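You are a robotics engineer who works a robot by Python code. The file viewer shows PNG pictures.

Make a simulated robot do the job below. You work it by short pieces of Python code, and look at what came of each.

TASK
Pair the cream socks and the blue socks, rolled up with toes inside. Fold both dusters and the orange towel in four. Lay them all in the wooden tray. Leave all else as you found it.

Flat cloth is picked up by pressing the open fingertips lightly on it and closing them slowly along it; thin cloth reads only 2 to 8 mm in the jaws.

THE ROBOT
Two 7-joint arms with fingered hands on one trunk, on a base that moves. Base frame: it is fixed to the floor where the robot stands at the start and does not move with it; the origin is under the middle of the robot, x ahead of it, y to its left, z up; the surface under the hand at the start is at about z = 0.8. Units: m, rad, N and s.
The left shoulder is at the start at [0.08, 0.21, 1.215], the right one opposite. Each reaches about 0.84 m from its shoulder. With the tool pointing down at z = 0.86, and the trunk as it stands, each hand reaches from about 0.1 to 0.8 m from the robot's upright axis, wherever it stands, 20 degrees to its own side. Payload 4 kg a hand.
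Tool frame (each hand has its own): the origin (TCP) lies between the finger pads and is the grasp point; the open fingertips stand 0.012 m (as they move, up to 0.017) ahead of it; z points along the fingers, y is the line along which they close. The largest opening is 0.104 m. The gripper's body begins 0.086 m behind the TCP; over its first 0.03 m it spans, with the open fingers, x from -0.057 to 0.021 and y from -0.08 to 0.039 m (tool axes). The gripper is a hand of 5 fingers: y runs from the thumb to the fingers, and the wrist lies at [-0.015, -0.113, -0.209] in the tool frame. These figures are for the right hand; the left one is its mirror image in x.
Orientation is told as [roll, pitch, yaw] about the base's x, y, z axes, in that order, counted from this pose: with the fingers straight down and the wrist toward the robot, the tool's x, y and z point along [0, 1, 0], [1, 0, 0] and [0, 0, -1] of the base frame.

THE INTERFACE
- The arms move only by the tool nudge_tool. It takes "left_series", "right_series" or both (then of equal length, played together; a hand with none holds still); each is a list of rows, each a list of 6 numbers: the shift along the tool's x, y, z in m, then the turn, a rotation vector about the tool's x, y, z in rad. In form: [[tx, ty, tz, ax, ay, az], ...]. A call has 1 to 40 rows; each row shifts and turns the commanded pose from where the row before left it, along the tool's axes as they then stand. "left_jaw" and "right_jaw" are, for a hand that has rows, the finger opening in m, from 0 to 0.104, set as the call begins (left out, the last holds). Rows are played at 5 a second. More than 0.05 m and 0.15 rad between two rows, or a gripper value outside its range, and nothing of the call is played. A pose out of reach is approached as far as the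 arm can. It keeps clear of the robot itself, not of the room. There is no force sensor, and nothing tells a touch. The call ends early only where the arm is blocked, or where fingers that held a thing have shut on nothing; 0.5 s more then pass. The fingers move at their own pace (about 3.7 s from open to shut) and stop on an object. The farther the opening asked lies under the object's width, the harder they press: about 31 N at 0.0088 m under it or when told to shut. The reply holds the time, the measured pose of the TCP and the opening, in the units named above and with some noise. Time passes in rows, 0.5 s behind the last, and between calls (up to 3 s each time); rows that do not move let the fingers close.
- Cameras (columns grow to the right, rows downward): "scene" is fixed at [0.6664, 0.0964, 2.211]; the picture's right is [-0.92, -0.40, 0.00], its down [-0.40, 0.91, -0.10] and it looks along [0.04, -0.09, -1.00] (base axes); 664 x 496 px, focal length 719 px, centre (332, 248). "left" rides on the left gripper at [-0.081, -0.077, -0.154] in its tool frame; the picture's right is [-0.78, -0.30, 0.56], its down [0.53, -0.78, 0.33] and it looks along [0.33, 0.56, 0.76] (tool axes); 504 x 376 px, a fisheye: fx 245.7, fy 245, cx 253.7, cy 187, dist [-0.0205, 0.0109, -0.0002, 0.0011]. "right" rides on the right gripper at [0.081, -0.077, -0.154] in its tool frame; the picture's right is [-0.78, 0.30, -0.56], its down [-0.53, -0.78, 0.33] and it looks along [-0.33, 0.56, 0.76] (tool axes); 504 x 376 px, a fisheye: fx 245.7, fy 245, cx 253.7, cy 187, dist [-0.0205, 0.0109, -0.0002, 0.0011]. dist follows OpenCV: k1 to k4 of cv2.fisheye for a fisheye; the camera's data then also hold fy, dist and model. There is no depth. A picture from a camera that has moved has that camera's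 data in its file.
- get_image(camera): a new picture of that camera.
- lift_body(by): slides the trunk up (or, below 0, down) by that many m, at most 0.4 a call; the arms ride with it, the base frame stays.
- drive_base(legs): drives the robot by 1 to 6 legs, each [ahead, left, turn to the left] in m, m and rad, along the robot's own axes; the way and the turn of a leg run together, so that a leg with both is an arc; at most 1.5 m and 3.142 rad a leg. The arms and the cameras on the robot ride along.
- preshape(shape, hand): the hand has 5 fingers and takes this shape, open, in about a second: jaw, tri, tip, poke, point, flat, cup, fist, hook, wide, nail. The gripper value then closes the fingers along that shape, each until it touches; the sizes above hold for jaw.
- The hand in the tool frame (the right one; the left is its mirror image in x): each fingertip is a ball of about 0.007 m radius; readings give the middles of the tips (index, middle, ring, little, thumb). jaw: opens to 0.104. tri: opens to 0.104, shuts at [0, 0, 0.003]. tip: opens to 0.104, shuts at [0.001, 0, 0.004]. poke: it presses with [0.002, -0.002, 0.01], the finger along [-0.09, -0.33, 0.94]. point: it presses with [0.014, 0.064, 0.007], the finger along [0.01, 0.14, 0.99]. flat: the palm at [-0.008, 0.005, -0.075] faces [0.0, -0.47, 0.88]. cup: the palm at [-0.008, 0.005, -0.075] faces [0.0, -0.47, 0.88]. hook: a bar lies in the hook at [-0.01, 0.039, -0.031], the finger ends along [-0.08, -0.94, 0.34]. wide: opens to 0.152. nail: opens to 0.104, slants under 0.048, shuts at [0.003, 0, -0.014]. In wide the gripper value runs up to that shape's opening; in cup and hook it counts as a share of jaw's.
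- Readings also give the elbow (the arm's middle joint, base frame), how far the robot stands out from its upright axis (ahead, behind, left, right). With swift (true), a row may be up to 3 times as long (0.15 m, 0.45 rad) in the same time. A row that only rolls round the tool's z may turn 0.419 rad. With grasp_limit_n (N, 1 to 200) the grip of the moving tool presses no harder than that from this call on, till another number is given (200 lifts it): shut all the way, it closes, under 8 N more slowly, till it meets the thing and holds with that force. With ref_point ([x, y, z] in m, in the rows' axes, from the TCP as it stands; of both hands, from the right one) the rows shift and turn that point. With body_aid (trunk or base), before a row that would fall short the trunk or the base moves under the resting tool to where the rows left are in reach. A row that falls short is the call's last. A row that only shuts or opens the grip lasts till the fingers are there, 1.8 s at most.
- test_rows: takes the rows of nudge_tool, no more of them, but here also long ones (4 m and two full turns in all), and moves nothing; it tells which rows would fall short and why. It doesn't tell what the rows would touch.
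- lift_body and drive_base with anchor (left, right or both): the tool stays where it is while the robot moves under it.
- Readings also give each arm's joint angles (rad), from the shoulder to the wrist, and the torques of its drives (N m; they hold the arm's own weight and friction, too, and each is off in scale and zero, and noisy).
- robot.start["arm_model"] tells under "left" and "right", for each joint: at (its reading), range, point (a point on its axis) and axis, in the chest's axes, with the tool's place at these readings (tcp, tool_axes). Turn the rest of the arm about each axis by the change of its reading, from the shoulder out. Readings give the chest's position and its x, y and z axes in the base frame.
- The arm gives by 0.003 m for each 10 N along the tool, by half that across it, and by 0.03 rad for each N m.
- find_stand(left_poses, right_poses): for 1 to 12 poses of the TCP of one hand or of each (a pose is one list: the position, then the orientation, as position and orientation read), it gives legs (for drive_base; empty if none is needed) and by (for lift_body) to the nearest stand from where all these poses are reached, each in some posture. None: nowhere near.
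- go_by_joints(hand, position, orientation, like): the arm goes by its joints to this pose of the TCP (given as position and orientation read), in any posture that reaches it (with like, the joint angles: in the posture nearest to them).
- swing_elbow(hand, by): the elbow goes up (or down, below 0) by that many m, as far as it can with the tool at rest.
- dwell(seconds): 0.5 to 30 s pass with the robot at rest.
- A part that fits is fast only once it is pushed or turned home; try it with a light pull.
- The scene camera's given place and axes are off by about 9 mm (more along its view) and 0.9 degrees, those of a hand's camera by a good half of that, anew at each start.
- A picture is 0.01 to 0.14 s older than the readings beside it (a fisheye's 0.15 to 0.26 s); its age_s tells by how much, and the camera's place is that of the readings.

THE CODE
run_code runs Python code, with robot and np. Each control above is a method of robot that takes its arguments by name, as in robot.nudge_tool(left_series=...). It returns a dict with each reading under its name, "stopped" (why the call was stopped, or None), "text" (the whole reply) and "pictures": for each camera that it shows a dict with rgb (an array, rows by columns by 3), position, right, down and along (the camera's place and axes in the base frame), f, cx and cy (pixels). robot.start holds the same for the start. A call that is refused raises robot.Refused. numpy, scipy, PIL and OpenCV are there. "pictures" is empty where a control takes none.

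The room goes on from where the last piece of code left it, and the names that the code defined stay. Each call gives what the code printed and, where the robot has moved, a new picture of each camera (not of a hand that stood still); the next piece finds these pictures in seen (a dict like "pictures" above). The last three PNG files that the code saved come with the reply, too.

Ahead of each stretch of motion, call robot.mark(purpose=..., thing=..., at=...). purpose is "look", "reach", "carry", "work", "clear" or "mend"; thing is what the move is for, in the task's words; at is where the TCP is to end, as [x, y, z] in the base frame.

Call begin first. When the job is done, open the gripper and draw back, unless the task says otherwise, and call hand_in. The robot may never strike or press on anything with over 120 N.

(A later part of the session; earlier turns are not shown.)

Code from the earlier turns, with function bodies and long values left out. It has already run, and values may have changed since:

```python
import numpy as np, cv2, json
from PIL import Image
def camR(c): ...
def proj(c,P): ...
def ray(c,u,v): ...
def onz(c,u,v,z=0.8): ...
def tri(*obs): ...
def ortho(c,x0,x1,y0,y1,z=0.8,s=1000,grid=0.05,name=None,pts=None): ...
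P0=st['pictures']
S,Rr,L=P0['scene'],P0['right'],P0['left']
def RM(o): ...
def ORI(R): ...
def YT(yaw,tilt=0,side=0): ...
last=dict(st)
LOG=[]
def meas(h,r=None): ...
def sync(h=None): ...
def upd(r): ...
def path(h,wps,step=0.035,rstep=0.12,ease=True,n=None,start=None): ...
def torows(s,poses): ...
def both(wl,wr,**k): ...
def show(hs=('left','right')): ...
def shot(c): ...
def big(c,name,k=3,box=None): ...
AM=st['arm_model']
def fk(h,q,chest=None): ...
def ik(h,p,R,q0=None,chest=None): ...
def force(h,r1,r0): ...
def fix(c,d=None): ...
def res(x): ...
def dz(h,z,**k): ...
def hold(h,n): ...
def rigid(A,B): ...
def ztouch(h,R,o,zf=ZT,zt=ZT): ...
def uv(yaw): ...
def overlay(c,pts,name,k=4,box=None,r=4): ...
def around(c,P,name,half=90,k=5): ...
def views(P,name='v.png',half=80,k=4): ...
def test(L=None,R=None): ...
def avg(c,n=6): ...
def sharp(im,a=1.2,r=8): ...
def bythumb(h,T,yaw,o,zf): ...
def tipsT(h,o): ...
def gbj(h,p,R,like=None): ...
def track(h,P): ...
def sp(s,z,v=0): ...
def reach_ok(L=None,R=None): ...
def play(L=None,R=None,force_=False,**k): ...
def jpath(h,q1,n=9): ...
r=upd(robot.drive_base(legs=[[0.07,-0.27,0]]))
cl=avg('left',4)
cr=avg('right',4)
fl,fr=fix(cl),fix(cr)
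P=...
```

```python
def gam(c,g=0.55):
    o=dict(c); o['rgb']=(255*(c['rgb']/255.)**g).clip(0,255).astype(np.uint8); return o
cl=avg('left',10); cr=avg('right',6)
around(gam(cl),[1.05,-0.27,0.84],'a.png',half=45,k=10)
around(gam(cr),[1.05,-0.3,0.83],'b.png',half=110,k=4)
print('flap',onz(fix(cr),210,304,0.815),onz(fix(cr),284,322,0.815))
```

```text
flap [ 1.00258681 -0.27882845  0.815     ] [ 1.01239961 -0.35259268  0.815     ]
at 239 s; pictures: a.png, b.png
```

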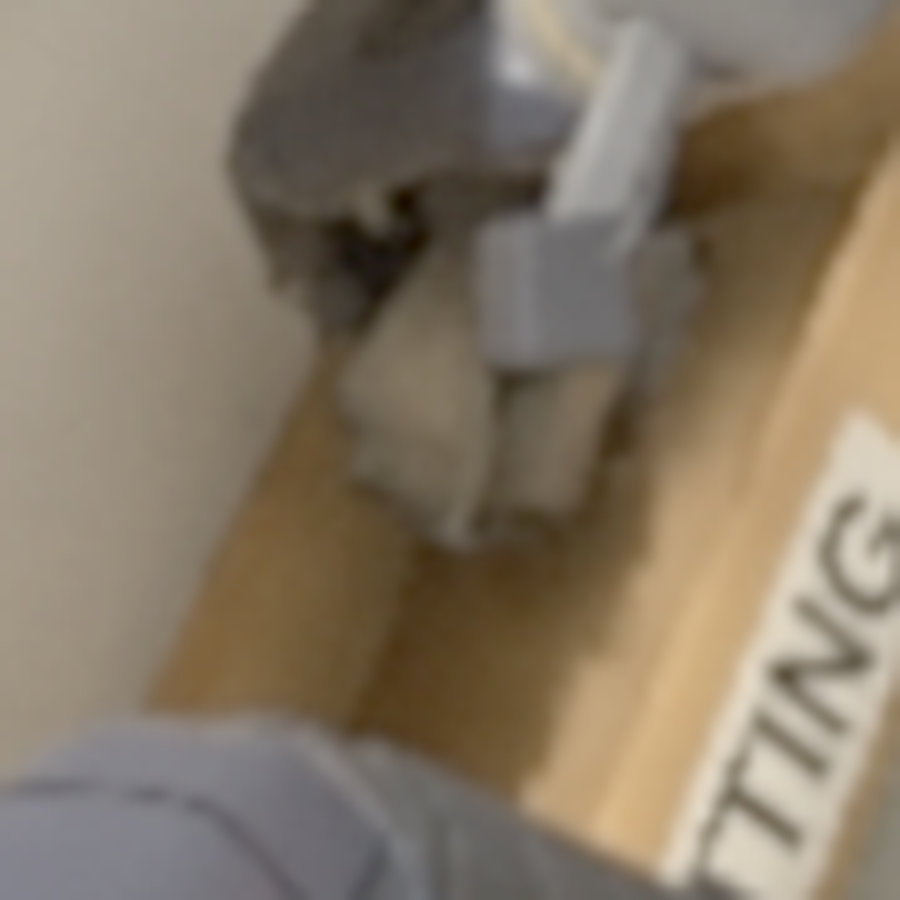

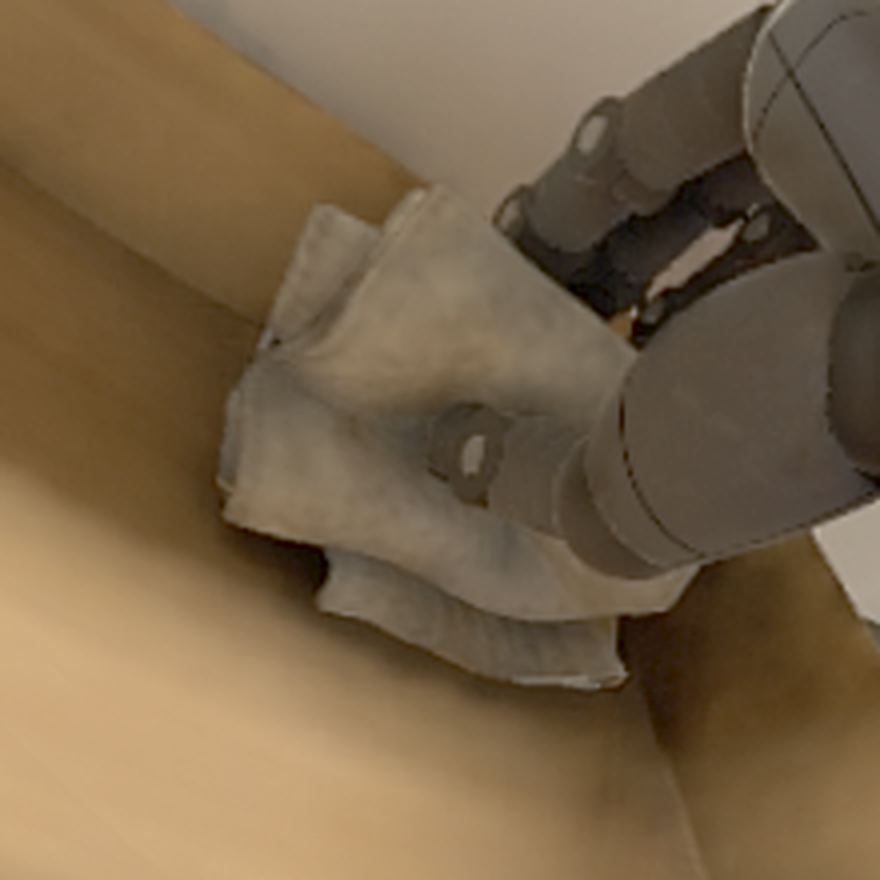

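```python
robot.mark(purpose='clear',thing='rolled cream socks',at=[0.95,-0.293,0.95])
P=path('right',[([1.043,-0.293,0.860],YT(-1,42),0.002),([1.034,-0.293,0.870],YT(-1,38),0.004),([1.02,-0.293,0.90],YT(-1,33),0.012),([0.97,-0.293,0.945],YT(-1,28),0.03)],ease=False)
print(len(P))
play(R=P,rj=0.05)
cl=avg('left',10); cr=avg('right',6)
around(gam(cl,0.7),[1.05,-0.27,0.84],'a.png',half=45,k=10)
around(gam(cr,0.7),[1.05,-0.3,0.83],'b.png',half=90,k=5)
```

```text
11
t 242.2 rows 11 wall 19
r p [ 0.9701 -0.2922  0.9443] err mm [ 0.1  0.8 -0.7] rot err [-0.1 -0.1 -0. ] open 0.049 elbow [0.598, -0.548, 1.034] 
   q [0.209, 0.944, -1.215, 1.278, -0.129, -1.049, 1.168] tau [-0.76, 14.02, 3.84, 4.23, -1.02, 0.51, -0.02]
at 242 s; pictures: scene, right, a.png, b.png
```

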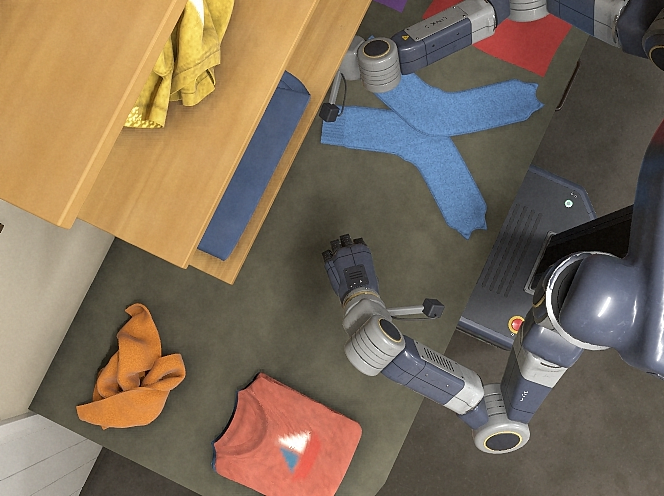

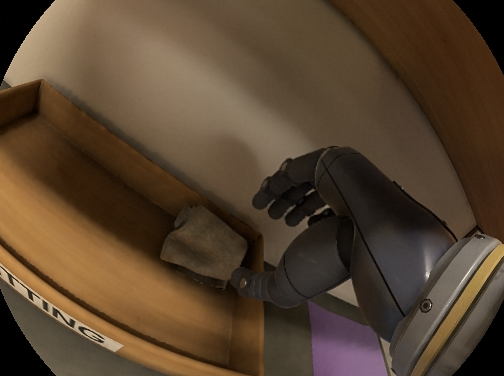

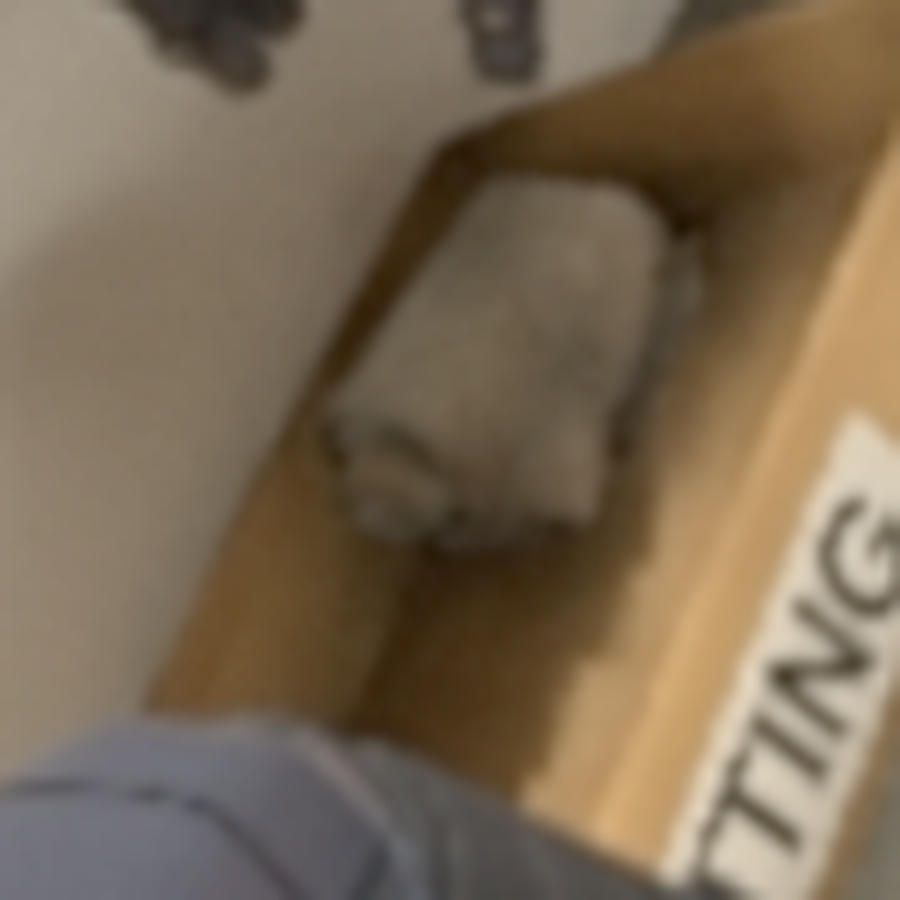

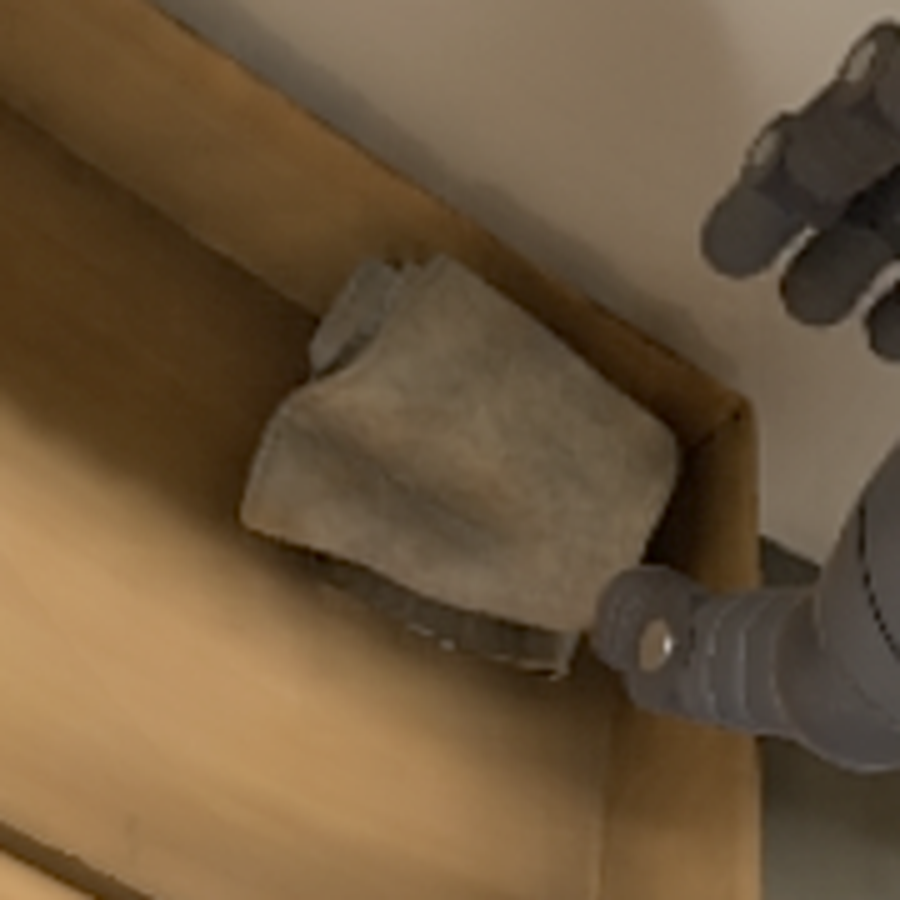

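```python
sc=avg('scene',4)
ortho(fix(sc),0.42,0.92,-0.58,-0.05,z=0.804,s=2000,name='o.png')
for l in LOG:
    if 'left_position' in l and 'time' in l:
        o=lambda h:(np.round(l[h+'_position'],3).tolist(),np.degrees(l[h+'_orientation']).round(0).tolist(),l[h+'_opening'])
        print(l['time'],'L',o('left'),'R',o('right'))
```

```text
0.0, -47.0, -3.0], 0.0) R ([0.68, -0.291, 0.901], [0.0, -0.0, 60.0], 0.05)
61.6 L ([0.661, 0.01, 0.836], [-0.0, -38.0, -3.0], 0.0313) R ([0.68, -0.291, 0.901], [0.0, -0.0, 60.0], 0.05)
63.6 L ([0.667, 0.006, 0.876], [0.0, -12.0, -12.0], 0.0346) R ([0.68, -0.291, 0.901], [0.0, -0.0, 60.0], 0.05)
65.8 L ([0.708, 0.006, 0.819], [0.0, 5.0, -20.0], 0.0367) R ([0.68, -0.291, 0.901], [0.0, -0.0, 60.0], 0.05)
67.4 L ([0.699, 0.009, 0.82], [0.0, 5.0, -20.0], 0.0) R ([0.68, -0.291, 0.901], [0.0, -0.0, 60.0], 0.05)
71.5 L ([0.582, 0.004, 0.853], [0.0, -30.0, -1.0], 0.0) R ([0.68, -0.291, 0.901], [0.0, -0.0, 60.0], 0.05)
77.9 L ([0.602, 0.005, 0.838], [0.0, -31.0, 3.0], 0.0) R ([0.68, -0.291, 0.901], [0.0, -0.0, 60.0], 0.05)
79.1 L ([0.597, 0.004, 0.842], [0.0, -27.0, 3.0], 0.031) R ([0.68, -0.291, 0.901], [0.0, -0.0, 60.0], 0.05)
81.1 L ([0.618, 0.081, 0.93], [0.0, -8.0, -20.0], 0.0403) R ([0.68, -0.291, 0.901], [0.0, -0.0, 60.0], 0.05)
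84.7 L ([0.618, 0.271, 0.931], [0.0, 0.0, -58.0], 0.0403) R ([0.652, 0.016, 0.872], [0.0, 3.0, -10.0], 0.0389)
86.4 L ([0.618, 0.271, 0.931], [0.0, 0.0, -58.0], 0.0403) R ([0.65, 0.017, 0.822], [0.0, 3.0, -10.0], 0.0389)
88.1 L ([0.618, 0.271, 0.931], [0.0, 0.0, -58.0], 0.0403) R ([0.64, 0.018, 0.823], [0.0, 3.0, -10.0], 0.0)
92.3 L ([0.618, 0.271, 0.93], [0.0, 0.0, -58.0], 0.0403) R ([0.625, 0.012, 0.855], [-0.0, -42.0, 18.0], 0.0)
99.3 L ([0.618, 0.271, 0.93], [0.0, 0.0, -58.0], 0.0403) R ([0.635, 0.005, 0.842], [0.0, -42.0, 8.0], 0.0)
100.6 L ([0.618, 0.271, 0.93], [0.0, 0.0, -58.0], 0.0403) R ([0.633, 0.005, 0.85], [-0.0, -34.0, 6.0], 0.1012)
102.7 L ([0.618, 0.271, 0.93], [0.0, 0.0, -58.0], 0.0403) R ([0.637, 0.006, 0.886], [0.0, 0.0, 0.0], 0.1012)
106.3 L ([0.618, 0.271, 0.93], [0.0, 0.0, -58.0], 0.0403) R ([0.592, 0.005, 0.845], [-0.0, -34.0, 0.0], 0.0126)
108.0 L ([0.618, 0.271, 0.93], [0.0, 0.0, -58.0], 0.0403) R ([0.589, 0.006, 0.819], [-0.0, -34.0, 0.0], 0.0047)
112.8 L ([0.618, 0.271, 0.93], [0.0, 0.0, -58.0], 0.0403) R ([0.61, 0.006, 0.82], [0.0, -9.0, 0.0], 0.0403)
116.1 L ([0.618, 0.271, 0.93], [0.0, 0.0, -58.0], 0.0403) R ([0.605, 0.008, 0.846], [-0.0, -16.0, 0.0], 0.041)
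117.9 L ([0.618, 0.271, 0.93], [0.0, 0.0, -58.0], 0.0403) R ([0.589, 0.009, 0.844], [-0.0, -20.0, 0.0], 0.004)
119.5 L ([0.618, 0.271, 0.93], [0.0, 0.0, -58.0], 0.0403) R ([0.588, 0.01, 0.815], [-0.0, -17.0, 0.0], 0.0)
120.5 L ([0.619, 0.271, 0.93], [0.0, 0.0, -58.0], 0.0403) R ([0.596, 0.009, 0.816], [-0.0, -11.0, 0.0], 0.0151)
122.5 L ([0.618, 0.271, 0.93], [0.0, 0.0, -58.0], 0.0403) R ([0.617, 0.01, 0.816], [0.0, -4.0, 0.0], 0.0223)
124.8 L ([0.618, 0.271, 0.93], [0.0, 0.0, -58.0], 0.0403) R ([0.575, -0.071, 0.906], [-0.0, -0.0, 20.0], 0.0443)
127.0 L ([0.618, 0.271, 0.93], [0.0, 0.0, -58.0], 0.0403) R ([0.583, 0.004, 0.815], [0.0, -2.0, 5.0], 0.0126)
129.3 L ([0.618, 0.271, 0.93], [0.0, 0.0, -58.0], 0.0403) R ([0.493, -0.001, 0.815], [-0.0, -2.0, 5.0], 0.0133)
130.9 L ([0.618, 0.271, 0.93], [0.0, 0.0, -58.0], 0.0403) R ([0.53, -0.001, 0.872], [-0.0, -5.0, 5.0], 0.0295)
132.6 L ([0.618, 0.271, 0.93], [0.0, 0.0, -58.0], 0.0403) R ([0.578, -0.009, 0.824], [0.0, -10.0, 0.0], 0.0281)
134.1 L ([0.618, 0.271, 0.93], [0.0, 0.0, -58.0], 0.0403) R ([0.584, -0.009, 0.825], [0.0, -10.0, 0.0], 0.0)
136.4 L ([0.618, 0.271, 0.93], [0.0, 0.0, -58.0], 0.0403) R ([0.693, -0.043, 0.899], [0.0, 3.0, -23.0], 0.0)
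138.5 L ([0.618, 0.271, 0.93], [0.0, 0.0, -58.0], 0.0403) R ([0.738, -0.054, 0.83], [-0.0, 6.0, -32.0], 0.0)
139.6 L ([0.618, 0.271, 0.93], [0.0, 0.0, -58.0], 0.0403) R ([0.742, -0.056, 0.836], [-0.0, 4.0, -32.0], 0.0349)
141.8 L ([0.618, 0.271, 0.93], [0.0, 0.0, -58.0], 0.0403) R ([0.7, -0.132, 0.905], [0.0, -0.0, 10.0], 0.036)
145.2 L ([0.682, -0.06, 0.862], [0.0, -4.0, -10.0], 0.0504) R ([0.68, -0.301, 0.901], [-0.0, 0.0, 58.0], 0.0443)
146.7 L ([0.682, -0.061, 0.82], [0.0, -4.0, -10.0], 0.0508) R ([0.68, -0.301, 0.901], [-0.0, 0.0, 58.0], 0.0443)
149.1 L ([0.7, -0.064, 0.819], [0.0, -2.0, -10.0], 0.0) R ([0.68, -0.301, 0.901], [-0.0, 0.0, 58.0], 0.0443)
151.2 L ([0.733, -0.071, 0.861], [0.0, 0.0, -28.0], 0.0) R ([0.68, -0.301, 0.901], [-0.0, 0.0, 58.0], 0.0443)
153.4 L ([0.796, -0.118, 0.831], [0.0, 6.0, -48.0], 0.0) R ([0.68, -0.301, 0.901], [-0.0, 0.0, 58.0], 0.0443)
156.6 L ([0.771, -0.08, 0.829], [0.0, -52.0, -47.0], 0.0) R ([0.68, -0.301, 0.901], [-0.0, 0.0, 58.0], 0.0443)
158.5 L ([0.755, -0.064, 0.824], [0.0, -16.0, -47.0], 0.0263) R ([0.68, -0.302, 0.901], [-0.0, 0.0, 58.0], 0.0443)
159.7 L ([0.751, -0.057, 0.839], [-0.0, -10.0, -48.0], 0.0328) R ([0.68, -0.301, 0.901], [-0.0, 0.0, 58.0], 0.0443)
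162.4 L ([0.746, -0.052, 0.884], [-1.0, -10.0, -48.0], 0.0328) R ([0.68, -0.301, 0.901], [-0.0, 0.0, 58.0], 0.0443)
165.7 L ([0.771, -0.083, 0.884], [-0.0, 3.0, -45.0], 0.0328) R ([0.68, -0.301, 0.901], [-0.0, 0.0, 58.0], 0.0443)
167.4 L ([0.771, -0.078, 0.818], [0.0, 4.0, -47.0], 0.0335) R ([0.68, -0.301, 0.901], [-0.0, 0.0, 58.0], 0.0443)
169.0 L ([0.765, -0.072, 0.819], [0.0, 4.0, -47.0], 0.0007) R ([0.68, -0.301, 0.901], [-0.0, 0.0, 58.0], 0.0443)
172.2 L ([0.754, -0.048, 0.835], [0.0, -34.0, -38.0], 0.0) R ([0.68, -0.301, 0.901], [-0.0, 0.0, 58.0], 0.0443)
174.4 L ([0.735, -0.03, 0.834], [0.0, -40.0, -30.0], 0.0) R ([0.68, -0.301, 0.901], [-0.0, 0.0, 58.0], 0.0443)
176.3 L ([0.722, -0.014, 0.836], [0.0, -8.0, -36.0], 0.0256) R ([0.68, -0.301, 0.901], [-0.0, 0.0, 58.0], 0.0443)
178.9 L ([0.696, 0.005, 0.869], [0.0, 0.0, -34.0], 0.0256) R ([0.68, -0.301, 0.901], [-0.0, 0.0, 58.0], 0.0443)
180.9 L ([0.682, 0.049, 0.891], [0.0, 0.0, -37.0], 0.036) R ([0.699, -0.252, 0.905], [0.0, 0.0, 38.0], 0.0306)
181.4 L ([0.681, 0.048, 0.891], [0.0, 0.0, -37.0], 0.036) R ([0.699, -0.252, 0.905], [0.0, 0.0, 38.0], 0.032)
182.8 L ([0.61, 0.05, 0.97], [0.0, 0.0, -37.0], 0.036) R ([0.699, -0.252, 0.905], [0.0, 0.0, 38.0], 0.032)
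187.4 L ([0.6, 0.27, 0.96], [0.0, -4.0, -52.0], 0.036) R ([0.699, -0.251, 0.906], [0.0, 0.0, 38.0], 0.032)
191.0 L ([0.6, 0.271, 0.96], [0.0, -4.0, -52.0], 0.036) R ([0.762, -0.039, 0.867], [0.0, 3.0, -34.0], 0.032)
192.9 L ([0.6, 0.271, 0.96], [0.0, -4.0, -52.0], 0.036) R ([0.755, -0.041, 0.823], [0.0, 3.0, -39.0], 0.0324)
194.4 L ([0.6, 0.271, 0.96], [0.0, -4.0, -52.0], 0.036) R ([0.749, -0.036, 0.823], [0.0, 3.0, -39.0], 0.0)
198.2 L ([0.6, 0.271, 0.96], [0.0, -4.0, -52.0], 0.036) R ([0.668, -0.01, 0.839], [-0.0, -40.0, 0.0], 0.0)
200.0 L ([0.6, 0.27, 0.96], [0.0, -4.0, -52.0], 0.036) R ([0.649, -0.009, 0.84], [-0.0, -6.0, 2.0], 0.0284)
202.3 L ([0.6, 0.271, 0.96], [0.0, -4.0, -52.0], 0.036) R ([0.593, -0.009, 0.836], [-0.0, 12.0, 5.0], 0.0284)
204.8 L ([0.6, 0.271, 0.96], [0.0, -4.0, -52.0], 0.036) R ([0.698, -0.011, 0.823], [0.0, 3.0, -27.0], 0.0338)
206.3 L ([0.6, 0.27, 0.96], [0.0, -4.0, -52.0], 0.036) R ([0.692, -0.008, 0.824], [0.0, 3.0, -27.0], 0.0)
210.3 L ([0.6, 0.27, 0.96], [0.0, -4.0, -52.0], 0.036) R ([0.635, -0.019, 0.845], [0.0, -42.0, 8.0], 0.0)
215.0 L ([0.6, 0.271, 0.96], [0.0, -4.0, -52.0], 0.036) R ([0.614, -0.018, 0.839], [-0.0, -6.0, 4.0], 0.0299)
217.1 L ([0.6, 0.27, 0.96], [0.0, -4.0, -52.0], 0.036) R ([0.571, -0.019, 0.833], [-0.0, 12.0, 2.0], 0.0302)
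220.2 L ([0.6, 0.27, 0.96], [0.0, -4.0, -52.0], 0.036) R ([0.611, -0.024, 0.883], [0.0, 2.0, -5.0], 0.0896)
222.4 L ([0.6, 0.27, 0.96], [0.0, -4.0, -52.0], 0.036) R ([0.673, -0.026, 0.819], [-0.0, 7.0, -15.0], 0.0583)
224.5 L ([0.6, 0.27, 0.96], [0.0, -4.0, -52.0], 0.036) R ([0.661, -0.023, 0.82], [0.0, 7.0, -15.0], 0.0234)
228.0 L ([0.6, 0.27, 0.96], [0.0, -4.0, -52.0], 0.036) R ([0.641, -0.021, 0.845], [0.0, -48.0, 3.0], 0.0086)
230.3 L ([0.6, 0.27, 0.96], [0.0, -4.0, -52.0], 0.036) R ([0.68, -0.061, 0.96], [0.0, -40.0, 2.0], 0.0083)
233.0 L ([0.67, -0.0, 0.96], [0.0, -4.0, -52.0], 0.036) R ([0.749, -0.331, 0.959], [0.0, -40.0, 2.0], 0.0083)
237.3 L ([0.669, 0.001, 0.96], [0.0, -4.0, -52.0], 0.036) R ([1.047, -0.293, 0.859], [-0.0, -42.0, -1.0], 0.0083)
242.2 L ([0.67, 0.001, 0.96], [0.0, -4.0, -52.0], 0.036) R ([0.97, -0.292, 0.944], [-0.0, -28.0, -1.0], 0.049)
at 242 s; pictures: o.png
```

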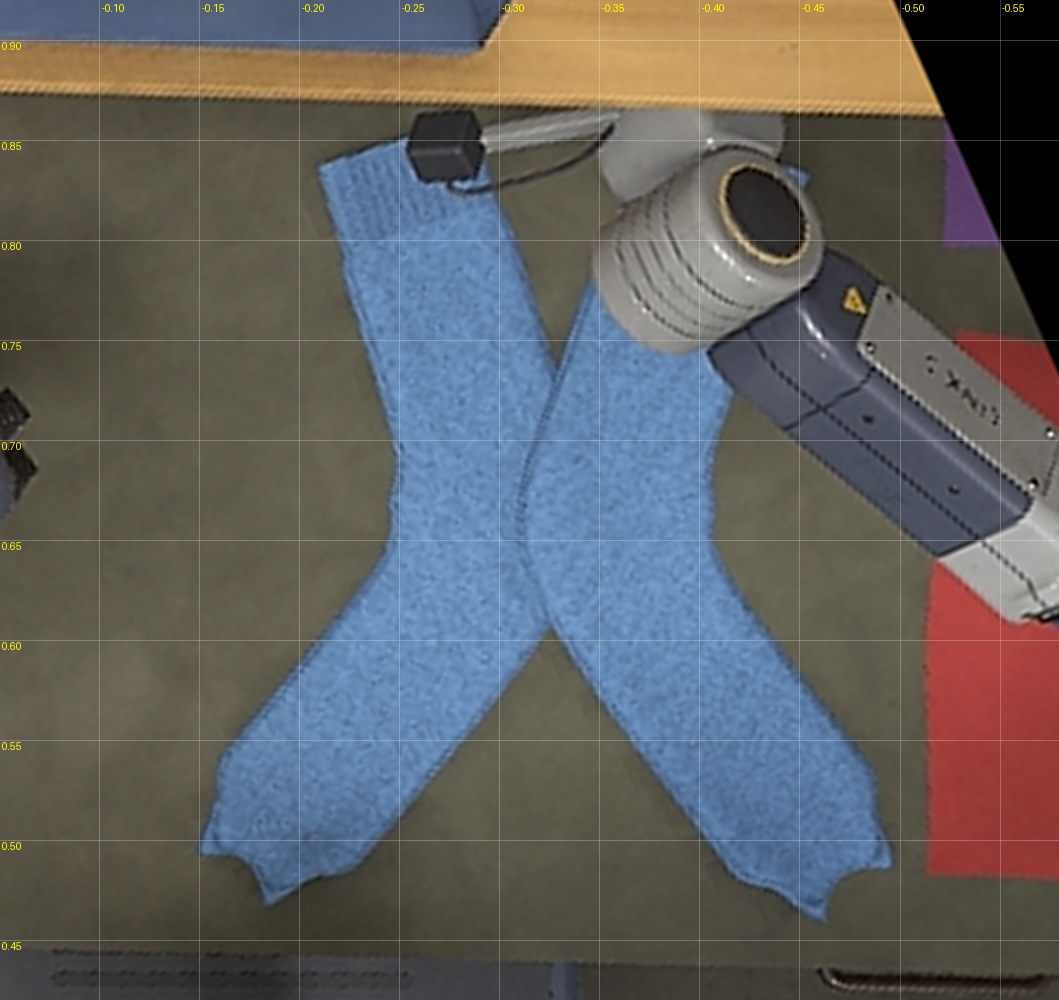

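```python
for l in LOG:
    if 'left_position' in l and 'time' in l and l['time']<62:
        o=lambda h:(np.round(l[h+'_position'],3).tolist(),np.degrees(l[h+'_orientation']).round(0).tolist(),l[h+'_opening'])
        print(l['time'],'L',o('left'),'R',o('right'))
print(type(P0), type(S))
c0=S if 'rgb' in S else S['scene']
ortho(fix(c0),0.42,1.13,-0.7,0.55,z=0.804,s=1100,name='o.png')
```

```text
2.5 L ([0.643, 0.219, 0.998], [-0.0, 0.0, -0.0], 0.1037) R ([0.775, -0.208, 0.969], [-0.0, 0.0, 0.0], 0.1037)
5.7 L ([0.542, 0.207, 0.85], [0.0, 0.0, -15.0], 0.045) R ([0.823, 0.108, 0.85], [-0.0, 0.0, 38.0], 0.045)
7.0 L ([0.542, 0.207, 0.824], [0.0, 0.0, -15.0], 0.045) R ([0.824, 0.107, 0.825], [-0.0, 0.0, 38.0], 0.045)
7.9 L ([0.542, 0.207, 0.818], [0.0, 0.0, -15.0], 0.045) R ([0.823, 0.108, 0.818], [-0.0, 0.0, 38.0], 0.045)
8.5 L ([0.542, 0.207, 0.814], [0.0, 0.0, -15.0], 0.045) R ([0.824, 0.107, 0.815], [-0.0, 0.0, 38.0], 0.045)
9.3 L ([0.542, 0.207, 0.813], [0.0, -0.0, -15.0], 0.045) R ([0.824, 0.108, 0.814], [-0.0, -0.0, 38.0], 0.0461)
13.0 L ([0.542, 0.206, 0.813], [0.0, -0.0, -15.0], 0.0) R ([0.824, 0.107, 0.815], [-0.0, -0.0, 38.0], 0.0)
15.4 L ([0.535, 0.13, 0.901], [-0.0, 0.0, -12.0], 0.0) R ([0.812, 0.039, 0.9], [0.0, -0.0, 41.0], 0.0)
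18.8 L ([0.53, -0.03, 0.824], [-0.0, -0.0, -7.0], 0.0) R ([0.806, -0.083, 0.825], [0.0, 0.0, 46.0], 0.0)
20.2 L ([0.508, -0.03, 0.821], [-0.0, -0.0, -7.0], 0.0457) R ([0.805, -0.083, 0.819], [0.0, 0.0, 46.0], 0.05)
22.4 L ([0.539, 0.08, 0.9], [0.0, -0.0, -25.0], 0.0457) R ([0.759, -0.19, 0.901], [0.0, 0.0, 46.0], 0.05)
25.1 L ([0.818, -0.107, 0.841], [0.0, 2.0, -41.0], 0.0385) R ([0.68, -0.291, 0.901], [0.0, -0.0, 60.0], 0.05)
26.6 L ([0.819, -0.106, 0.814], [0.0, 2.0, -41.0], 0.0378) R ([0.68, -0.291, 0.901], [0.0, -0.0, 60.0], 0.05)
28.4 L ([0.81, -0.098, 0.814], [0.0, 2.0, -41.0], 0.0) R ([0.68, -0.291, 0.901], [0.0, -0.0, 60.0], 0.05)
31.7 L ([0.778, -0.07, 0.853], [0.0, -25.0, -41.0], 0.0) R ([0.68, -0.291, 0.901], [0.0, -0.0, 60.0], 0.05)
33.3 L ([0.749, -0.044, 0.828], [0.0, -42.0, -41.0], 0.0) R ([0.68, -0.291, 0.901], [0.0, -0.0, 60.0], 0.05)
34.9 L ([0.741, -0.038, 0.835], [0.0, -26.0, -41.0], 0.0324) R ([0.68, -0.291, 0.901], [0.0, -0.0, 60.0], 0.05)
36.6 L ([0.778, -0.07, 0.862], [0.0, 0.0, -41.0], 0.0367) R ([0.68, -0.291, 0.901], [0.0, -0.0, 60.0], 0.05)
38.4 L ([0.81, -0.095, 0.812], [0.0, 2.0, -41.0], 0.0306) R ([0.68, -0.291, 0.901], [0.0, -0.0, 60.0], 0.05)
41.2 L ([0.81, -0.094, 0.812], [0.0, 2.0, -41.0], 0.0) R ([0.68, -0.291, 0.901], [0.0, -0.0, 60.0], 0.05)
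44.1 L ([0.725, -0.02, 0.83], [-0.0, -42.0, -41.0], 0.0) R ([0.68, -0.291, 0.901], [0.0, -0.0, 60.0], 0.05)
46.1 L ([0.715, -0.012, 0.825], [0.0, -24.0, -41.0], 0.0263) R ([0.68, -0.291, 0.901], [0.0, -0.0, 60.0], 0.05)
48.4 L ([0.707, -0.005, 0.872], [0.0, -6.0, -41.0], 0.0238) R ([0.68, -0.291, 0.901], [0.0, -0.0, 60.0], 0.05)
50.8 L ([0.766, -0.048, 0.818], [0.0, 2.0, -38.0], 0.031) R ([0.679, -0.291, 0.901], [0.0, -0.0, 60.0], 0.05)
52.3 L ([0.76, -0.044, 0.817], [0.0, 2.0, -38.0], 0.0086) R ([0.68, -0.291, 0.901], [0.0, -0.0, 60.0], 0.05)
56.7 L ([0.649, -0.0, 0.846], [-0.0, -45.0, -9.0], 0.0) R ([0.68, -0.291, 0.901], [0.0, -0.0, 60.0], 0.05)
60.4 L ([0.665, 0.01, 0.832], [0.0, -47.0, -3.0], 0.0) R ([0.68, -0.291, 0.901], [0.0, -0.0, 60.0], 0.05)
61.6 L ([0.661, 0.01, 0.836], [-0.0, -38.0, -3.0], 0.0313) R ([0.68, -0.291, 0.901], [0.0, -0.0, 60.0], 0.05)
<class 'dict'> <class 'dict'>
at 242 s; pictures: o.png
```

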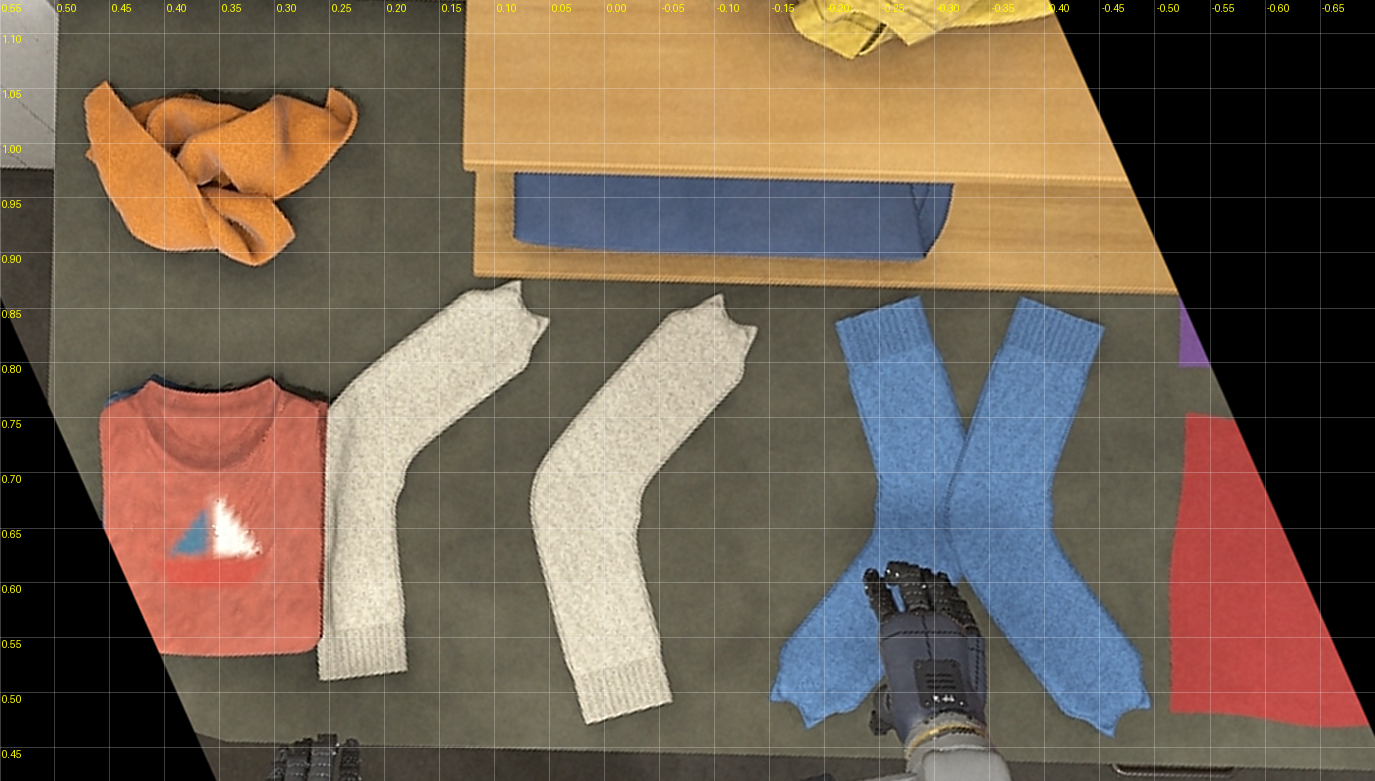

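```python
Lp=np.array([[0.835,-0.208],[0.860,-0.283],[0.494,-0.150],[0.467,-0.183],[0.66,-0.247]])
Rp=np.array([[0.833,-0.453],[0.86,-0.378],[0.487,-0.494],[0.460,-0.458],[0.66,-0.405]])
A=Rp*[1,-1]; ca,cb=A.mean(0),Lp.mean(0); U_,_,Vt=np.linalg.svd((A-ca).T@(Lp-cb)); M=(U_@Vt).T
mir=lambda p:(np.array(p)*[1,-1]-ca)@M.T+cb
print(np.degrees(np.arctan2(M[1,0],M[0,0])),(mir(Rp)-Lp).round(4)); print(mir([0.8065,-0.424]),mir([0.517,-0.472]),mir([0.66,-0.31]))
ch=[0.174,-0.18,1.215]
for h,p,R,q0 in [('right',[0.8065,-0.424,0.812],YT(70),None),('right',[0.79,-0.36,0.96],YT(78,32),None),('right',[0.81,-0.236,0.825],YT(85),None),('right',[0.50,-0.18,0.815],YT(-42),[1.0,0.6,-2,2.1,-0.7,-1.3,1.3]),('right',[0.53,-0.1,1.22],YT(20,30),[1.0,0.6,-2,2.1,-0.7,-1.3,1.3]),('right',[0.8,-0.05,0.83],YT(50,10),[1.0,0.6,-2,2.1,-0.7,-1.3,1.3]),
               ('left',[0.517,-0.472,0.812],YT(-78),None),('left',[0.50,-0.37,0.96],YT(-84),None),('left',[0.52,-0.175,0.825],YT(-90),None),('left',[0.50,-0.18,0.815],YT(-42),None)]:
    q,e=ik(h,np.array(p),R,q0,chest=ch); print(h,p,q.round(2),round(e,4),'elbow',fk(h,q,ch)[2][3].round(2))
print(AM['left']['range'])
robot.mark(purpose='reach',thing='blue sock',at=[0.85,-0.2,0.945])
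r=upd(robot.drive_base(legs=[[-0.12,0.09,0]])); sync(); print(r['stopped'],r['time'],r['robot x, y, heading']); show()
```

```text
-2.9220818863052935 [[ 0.0018  0.0004]
 [-0.0001 -0.0009]
 [-0.0007  0.0009]
 [-0.0025 -0.0006]
 [ 0.0015  0.0002]]
[ 0.80881622 -0.23525057] [ 0.52213957 -0.1725549 ] [ 0.65669523 -0.34163409]
right [0.8065, -0.424, 0.812] [ 0.35  1.06 -0.43  0.36  1.03 -1.34 -1.55] 0.0001 elbow [ 0.49 -0.48  1.05]
right [0.79, -0.36, 0.96] [ 0.4   1.   -0.2   0.64  1.38 -1.66 -1.53] 0.0 elbow [ 0.47 -0.49  1.04]
right [0.81, -0.236, 0.825] [-0.04  1.17 -0.34  0.19  0.99 -1.28 -1.55] 0.0001 elbow [ 0.52 -0.39  1.08]
right [0.5, -0.18, 0.815] [ 1.22 -0.31 -2.09  1.69 -0.94 -1.77  1.39] 0.0 elbow [ 0.21 -0.32  0.93]
right [0.53, -0.1, 1.22] [ 1.36 -1.1  -2.52  2.16 -1.14 -1.43 -0.26] 0.0166 elbow [ 0.19 -0.14  1.07]
right [0.8, -0.05, 0.83] [-0.11  1.02 -1.1   0.7   1.07 -0.61 -0.26] 0.0001 elbow [ 0.5  -0.38  1.05]
left [0.517, -0.472, 0.812] [-0.46  0.93 -1.22  1.02  0.83 -0.85  0.05] 0.0 elbow [ 0.47 -0.06  1.03]
left [0.5, -0.37, 0.96] [-0.1   1.04 -1.2   1.63  0.99 -1.27  0.06] 0.0 elbow [0.51 0.02 1.06]
left [0.52, -0.175, 0.825] [ 0.82  0.54 -1.52  1.77  1.   -1.3  -0.78] 0.0 elbow [0.34 0.16 0.96]
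left [0.5, -0.18, 0.815] [ 1.32  0.36 -2.18  2.02  0.16 -1.17  0.24] 0.0 elbow [0.26 0.15 0.94]
[[-1.8675, 1.8675], [-1.15192, 2.16421], [-2.56563, 2.56563], [0.03491, 2.56563], [-2.86234, 2.86234], [-2.00713, 2.00713], [-3.00197, 3.00197]]
None 244.2 [0.1711, -0.1809, -0.008]
l p [0.5512 0.0916 0.9597] err mm [0. 0. 0.] rot err [0. 0. 0.] open 0.036 elbow [0.237, 0.23, 0.99] 
   q [1.557, 0.745, -1.19, 2.0, 1.356, -1.607, -0.691] tau [0.12, 7.22, 2.51, 2.57, 0.6, 0.74, -0.12]
r p [ 0.8512 -0.2017  0.9443] err mm [0. 0. 0.] rot err [0. 0. 0.] open 0.049 elbow [0.479, -0.457, 1.034] 
   q [0.209, 0.944, -1.215, 1.276, -0.129, -1.049, 1.168] tau [-0.64, 14.07, 3.93, 4.2, -1.0, 0.55, 0.02]
at 244 s; pictures: scene, right, left
```

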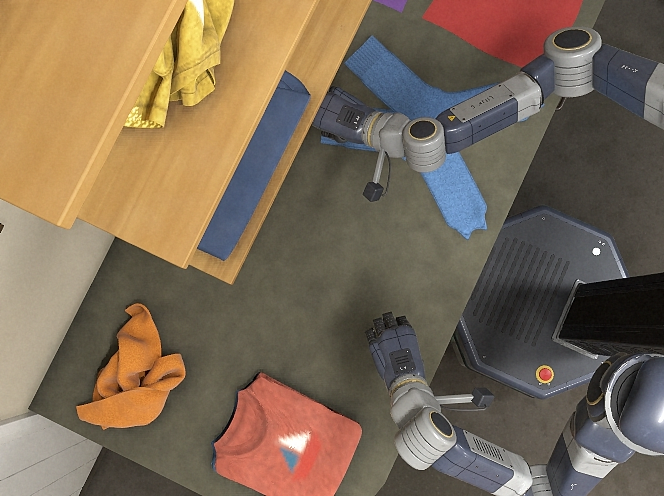

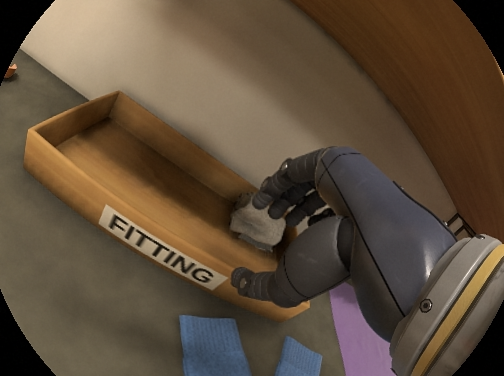

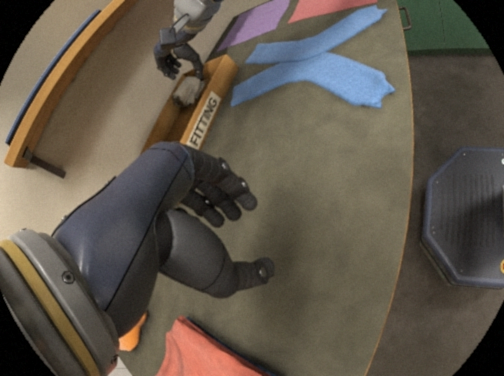

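```python
cl=avg('left',8)
im=Image.fromarray(gam(cl,0.7)['rgb']).crop((340,0,504,110)).resize((164*7,110*7),Image.LANCZOS); im.save('a.png')
fl=fix(cl)
for u,v in [(412,51),(440,52),(468,51)]: print(onz(fl,u,v,0.0))
for k in ('left','right'):
    print(k, P0[k].keys() if k in P0 else None)
I=Image.new('RGB',(1008*2,752))
for i,k in enumerate(('left','right')): I.paste(Image.fromarray(gam(P0[k],0.75)['rgb']).resize((1008,752),Image.LANCZOS),(1008*i,0))
I.save('h.png')
```

```text
[ 0.42105885 -1.33959356  0.        ]
[ 0.22510544 -1.30672243  0.        ]
[ 0.02239091 -1.30692854  0.        ]
left dict_keys(['position', 'right', 'down', 'along', 'f', 'cx', 'cy', 'fy', 'dist', 'model', 'age_s', 'rgb', 'cam'])
right dict_keys(['position', 'right', 'down', 'along', 'f', 'cx', 'cy', 'fy', 'dist', 'model', 'age_s', 'rgb', 'cam'])
at 244 s; pictures: a.png
```

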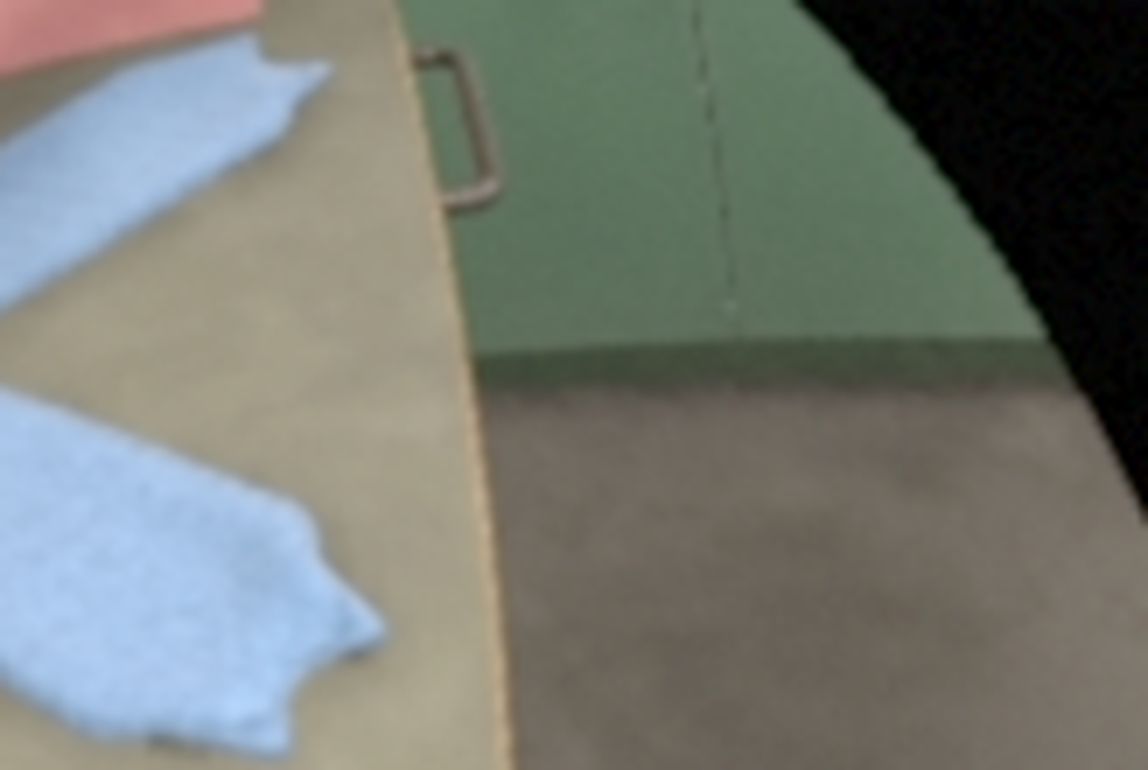

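```python
def simtrack(h,wps,base,z=1.215,q0=None,every=None):
    ch=[base[0]+0.004,base[1],z]; q=np.array(last[h+'_joint angles'] if q0 is None else q0)
    p,R,_,_=fk(h,q,ch); 
    for w in wps:
        for pp,RR in path(h,[w],start=(p,R),ease=False): q,e=ik(h,pp,RR,q,chest=ch)
        p,R=np.array(w[0]),w[1]; pts=fk(h,q,ch)[2]
        print(h[0],np.round(w[0],3),q.round(2),round(e,4),'elbow',pts[3].round(2),'wrist',pts[5].round(2))
    return q
for base in [(0.21,-0.36),(0.22,-0.40)]:
    print(base)
    simtrack('right',[([0.8065,-0.424,0.812],YT(68)),([0.79,-0.36,0.96],YT(75,32)),([0.809,-0.236,0.825],YT(82)),([0.70,-0.55,0.93],YT(70))],base)
    simtrack('left',[([0.517,-0.472,0.812],YT(-78)),([0.50,-0.37,0.96],YT(-84)),([0.522,-0.173,0.825],YT(-90)),([0.50,-0.185,0.815],YT(-42)),([0.58,-0.25,1.21],YT(-20,25)),([0.8,-0.33,0.83],YT(10,5)),([0.76,-0.33,0.83],YT(10,42)),([0.58,-0.25,0.84],YT(-50,45))],base)
```

```text
(0.21, -0.36)
r [ 0.806 -0.424  0.812] [ 0.4   1.08 -1.42  0.89  1.6  -0.92 -0.91] 0.0 elbow [ 0.53 -0.69  1.07] wrist [ 0.78 -0.53  1.02]
r [ 0.79 -0.36  0.96] [ 0.53  0.97 -1.15  1.16  1.89 -0.95 -1.17] 0.0 elbow [ 0.49 -0.71  1.04] wrist [ 0.75 -0.56  1.08]
r [ 0.809 -0.236  0.825] [-0.28  1.21 -1.26  0.25  1.79 -0.97 -1.17] 0.0 elbow [ 0.57 -0.51  1.11] wrist [ 0.81 -0.35  1.03]
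r [ 0.7  -0.55  0.93] [ 1.02  1.2  -1.47  1.54  1.65 -1.18 -0.8 ] 0.0 elbow [ 0.42 -0.82  1.11] wrist [ 0.68 -0.66  1.14]
l [ 0.517 -0.472  0.812] [ 0.35  0.41 -1.41  1.74  0.56 -1.16 -0.24] 0.0 elbow [ 0.39 -0.09  0.94] wrist [ 0.51 -0.36  1.02]
l [ 0.5  -0.37  0.96] [ 0.56  0.63 -1.22  2.18  0.98 -1.63 -0.23] 0.0 elbow [ 0.43 -0.04  0.97] wrist [ 0.5  -0.26  1.17]
l [ 0.522 -0.173  0.825] [ 1.69  0.57 -1.75  1.89  1.2  -1.59 -1.3 ] 0.0 elbow [0.25 0.01 0.96] wrist [ 0.54 -0.06  1.03]
l [ 0.5   -0.185  0.815] [ 1.82  1.06 -2.41  2.19  0.66 -0.68 -0.01] 0.0 elbow [0.21 0.11 1.08] wrist [ 0.43 -0.1   1.02]
l [ 0.58 -0.25  1.21] [ 1.38  2.05 -0.77  2.4   1.53 -1.06  1.15] 0.0 elbow [0.33 0.12 1.34] wrist [ 0.41 -0.17  1.35]
l [ 0.8  -0.33  0.83] [ 0.16  1.37 -2.01  1.26  0.67 -1.07  1.75] 0.0 elbow [ 0.58 -0.08  1.16] wrist [ 0.67 -0.34  1.03]
l [ 0.76 -0.33  0.83] [ 0.02  1.16 -2.29  1.36 -0.06 -1.62  2.34] 0.0 elbow [ 0.57 -0.13  1.11] wrist [ 0.54 -0.35  0.91]
l [ 0.58 -0.25  0.84] [ 1.47  1.1  -2.52  1.84 -2.26 -0.4   2.95] 0.0251 elbow [0.31 0.12 1.09] wrist [ 0.45 -0.08  0.93]
(0.22, -0.4)
r [ 0.806 -0.424  0.812] [ 0.34  1.07 -1.43  0.92  1.54 -0.87 -0.8 ] 0.0 elbow [ 0.54 -0.72  1.07] wrist [ 0.78 -0.53  1.02]
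r [ 0.79 -0.36  0.96] [ 0.47  0.95 -1.16  1.2   1.83 -0.87 -1.09] 0.0 elbow [ 0.51 -0.74  1.04] wrist [ 0.75 -0.56  1.08]
r [ 0.809 -0.236  0.825] [-0.43  1.24 -1.2   0.09  1.8  -0.95 -1.2 ] 0.0 elbow [ 0.57 -0.51  1.11] wrist [ 0.81 -0.35  1.03]
r [ 0.7  -0.55  0.93] [ 0.96  1.2  -1.49  1.62  1.58 -1.14 -0.67] 0.0 elbow [ 0.44 -0.85  1.1 ] wrist [ 0.68 -0.66  1.14]
l [ 0.517 -0.472  0.812] [ 1.21 -0.05 -1.86  1.85  0.37 -1.37 -0.71] 0.0 elbow [ 0.28 -0.19  0.92] wrist [ 0.51 -0.36  1.02]
l [ 0.5  -0.37  0.96] [ 1.82 -0.1  -2.1   2.34  0.58 -1.96 -0.84] 0.0248 elbow [ 0.29 -0.21  0.92] wrist [ 0.48 -0.25  1.15]
l [ 0.522 -0.173  0.825] [ 1.82  0.48 -1.66  1.87  1.15 -1.77 -1.46] 0.0 elbow [ 0.25 -0.06  0.95] wrist [ 0.54 -0.06  1.03]
l [ 0.5   -0.185  0.815] [ 1.82  1.26 -2.42  2.16  0.83 -0.49 -0.1 ] 0.0 elbow [0.22 0.09 1.14] wrist [ 0.43 -0.1   1.02]
l [ 0.58 -0.25  1.21] [ 1.81  2.07 -0.72  2.43  1.82 -0.76  0.83] 0.0 elbow [0.22 0.07 1.35] wrist [ 0.41 -0.17  1.35]
l [ 0.8  -0.33  0.83] [ 0.3   1.36 -2.02  1.38  0.6  -1.07  1.74] 0.0 elbow [ 0.58 -0.08  1.16] wrist [ 0.67 -0.34  1.03]
l [ 0.76 -0.33  0.83] [ 0.2   1.12 -2.31  1.47 -0.2  -1.62  2.31] 0.0 elbow [ 0.57 -0.12  1.1 ] wrist [ 0.54 -0.35  0.91]
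l [ 0.58 -0.25  0.84] [ 1.54  1.18 -2.52  1.89 -2.25 -0.36  2.95] 0.0434 elbow [0.3  0.09 1.12] wrist [ 0.46 -0.1   0.95]
at 244 s; pictures: none, as the robot has not moved
```

```python
robot.mark(purpose='reach',thing='blue sock',at=[0.8065,-0.424,0.85])
r=upd(robot.drive_base(legs=[[0.04,-0.15,0.008]])); sync(); print(r['stopped'],r['time'],r['robot x, y, heading']); show()
PL,PR=both([([0.53,-0.30,0.92],YT(-70,0)),([0.517,-0.472,0.845],YT(-76,0))],[([0.82,-0.41,0.915],YT(40,12)),([0.8065,-0.424,0.845],YT(68,0))],step=0.04)
print(len(PL)); tl,tr=track('left',PL),track('right',PR)
for i in range(0,len(PL),2):
    a,b=fk('left',tl[i])[2],fk('right',tr[i])[2]; print(tl[i].round(2),tr[i].round(2),'Lwrist',a[5].round(2),'Relbow',b[3].round(2),'Rwrist',b[5].round(2))
print(reach_ok(PL,PR))
```

```text
None 246.2 [0.2116, -0.3262, 0.005]
l p [ 0.59   -0.0556  0.9598] err mm [0. 0. 0.] rot err [0. 0. 0.] open 0.036 elbow [0.274, 0.081, 0.99] 
   q [1.559, 0.745, -1.19, 2.002, 1.356, -1.607, -0.689] tau [1.12, 6.96, 2.81, 2.96, 0.71, 0.55, -0.16]
r p [ 0.8921 -0.347   0.9445] err mm [0. 0. 0.] rot err [0. 0. 0.] open 0.049 elbow [0.522, -0.605, 1.034] 
   q [0.209, 0.944, -1.215, 1.278, -0.129, -1.049, 1.168] tau [-0.24, 13.47, 3.59, 4.88, -0.99, 0.39, -0.05]
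14
[ 1.55  0.73 -1.21  2.02  1.34 -1.6  -0.67] [ 0.24  0.94 -1.23  1.3  -0.09 -1.02  1.12] Lwrist [0.52 0.04 1.16] Relbow [ 0.52 -0.61  1.03] Rwrist [ 0.69 -0.37  1.08]
[ 1.49  0.67 -1.32  2.16  1.24 -1.59 -0.56] [ 0.43  0.95 -1.3   1.43  0.15 -0.92  0.88] Lwrist [ 0.51 -0.02  1.16] Relbow [ 0.5  -0.65  1.04] Rwrist [ 0.68 -0.42  1.09]
[ 1.34  0.61 -1.45  2.24  1.07 -1.56 -0.43] [ 0.59  1.01 -1.39  1.48  0.49 -0.81  0.59] Lwrist [ 0.5  -0.09  1.15] Relbow [ 0.49 -0.69  1.05] Rwrist [ 0.68 -0.47  1.09]
[ 1.08  0.57 -1.51  2.22  0.9  -1.51 -0.29] [ 0.68  1.1  -1.46  1.44  0.91 -0.72  0.21] Lwrist [ 0.5  -0.16  1.14] Relbow [ 0.49 -0.72  1.08] Rwrist [ 0.7  -0.51  1.1 ]
[ 0.75  0.55 -1.49  2.12  0.75 -1.44 -0.16] [ 0.67  1.12 -1.44  1.33  1.26 -0.77 -0.22] Lwrist [ 0.5  -0.22  1.12] Relbow [ 0.49 -0.72  1.08] Rwrist [ 0.72 -0.53  1.09]
[ 0.45  0.55 -1.44  1.96  0.64 -1.32 -0.05] [ 0.62  1.11 -1.41  1.19  1.45 -0.88 -0.58] Lwrist [ 0.5  -0.29  1.09] Relbow [ 0.5  -0.71  1.08] Rwrist [ 0.75 -0.54  1.08]
[ 0.18  0.59 -1.38  1.77  0.59 -1.2   0.02] [ 0.53  1.11 -1.39  1.01  1.56 -0.99 -0.85] Lwrist [ 0.5  -0.35  1.06] Relbow [ 0.51 -0.69  1.08] Rwrist [ 0.77 -0.54  1.06]
(True, [])
at 246 s; pictures: scene, right, left
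```

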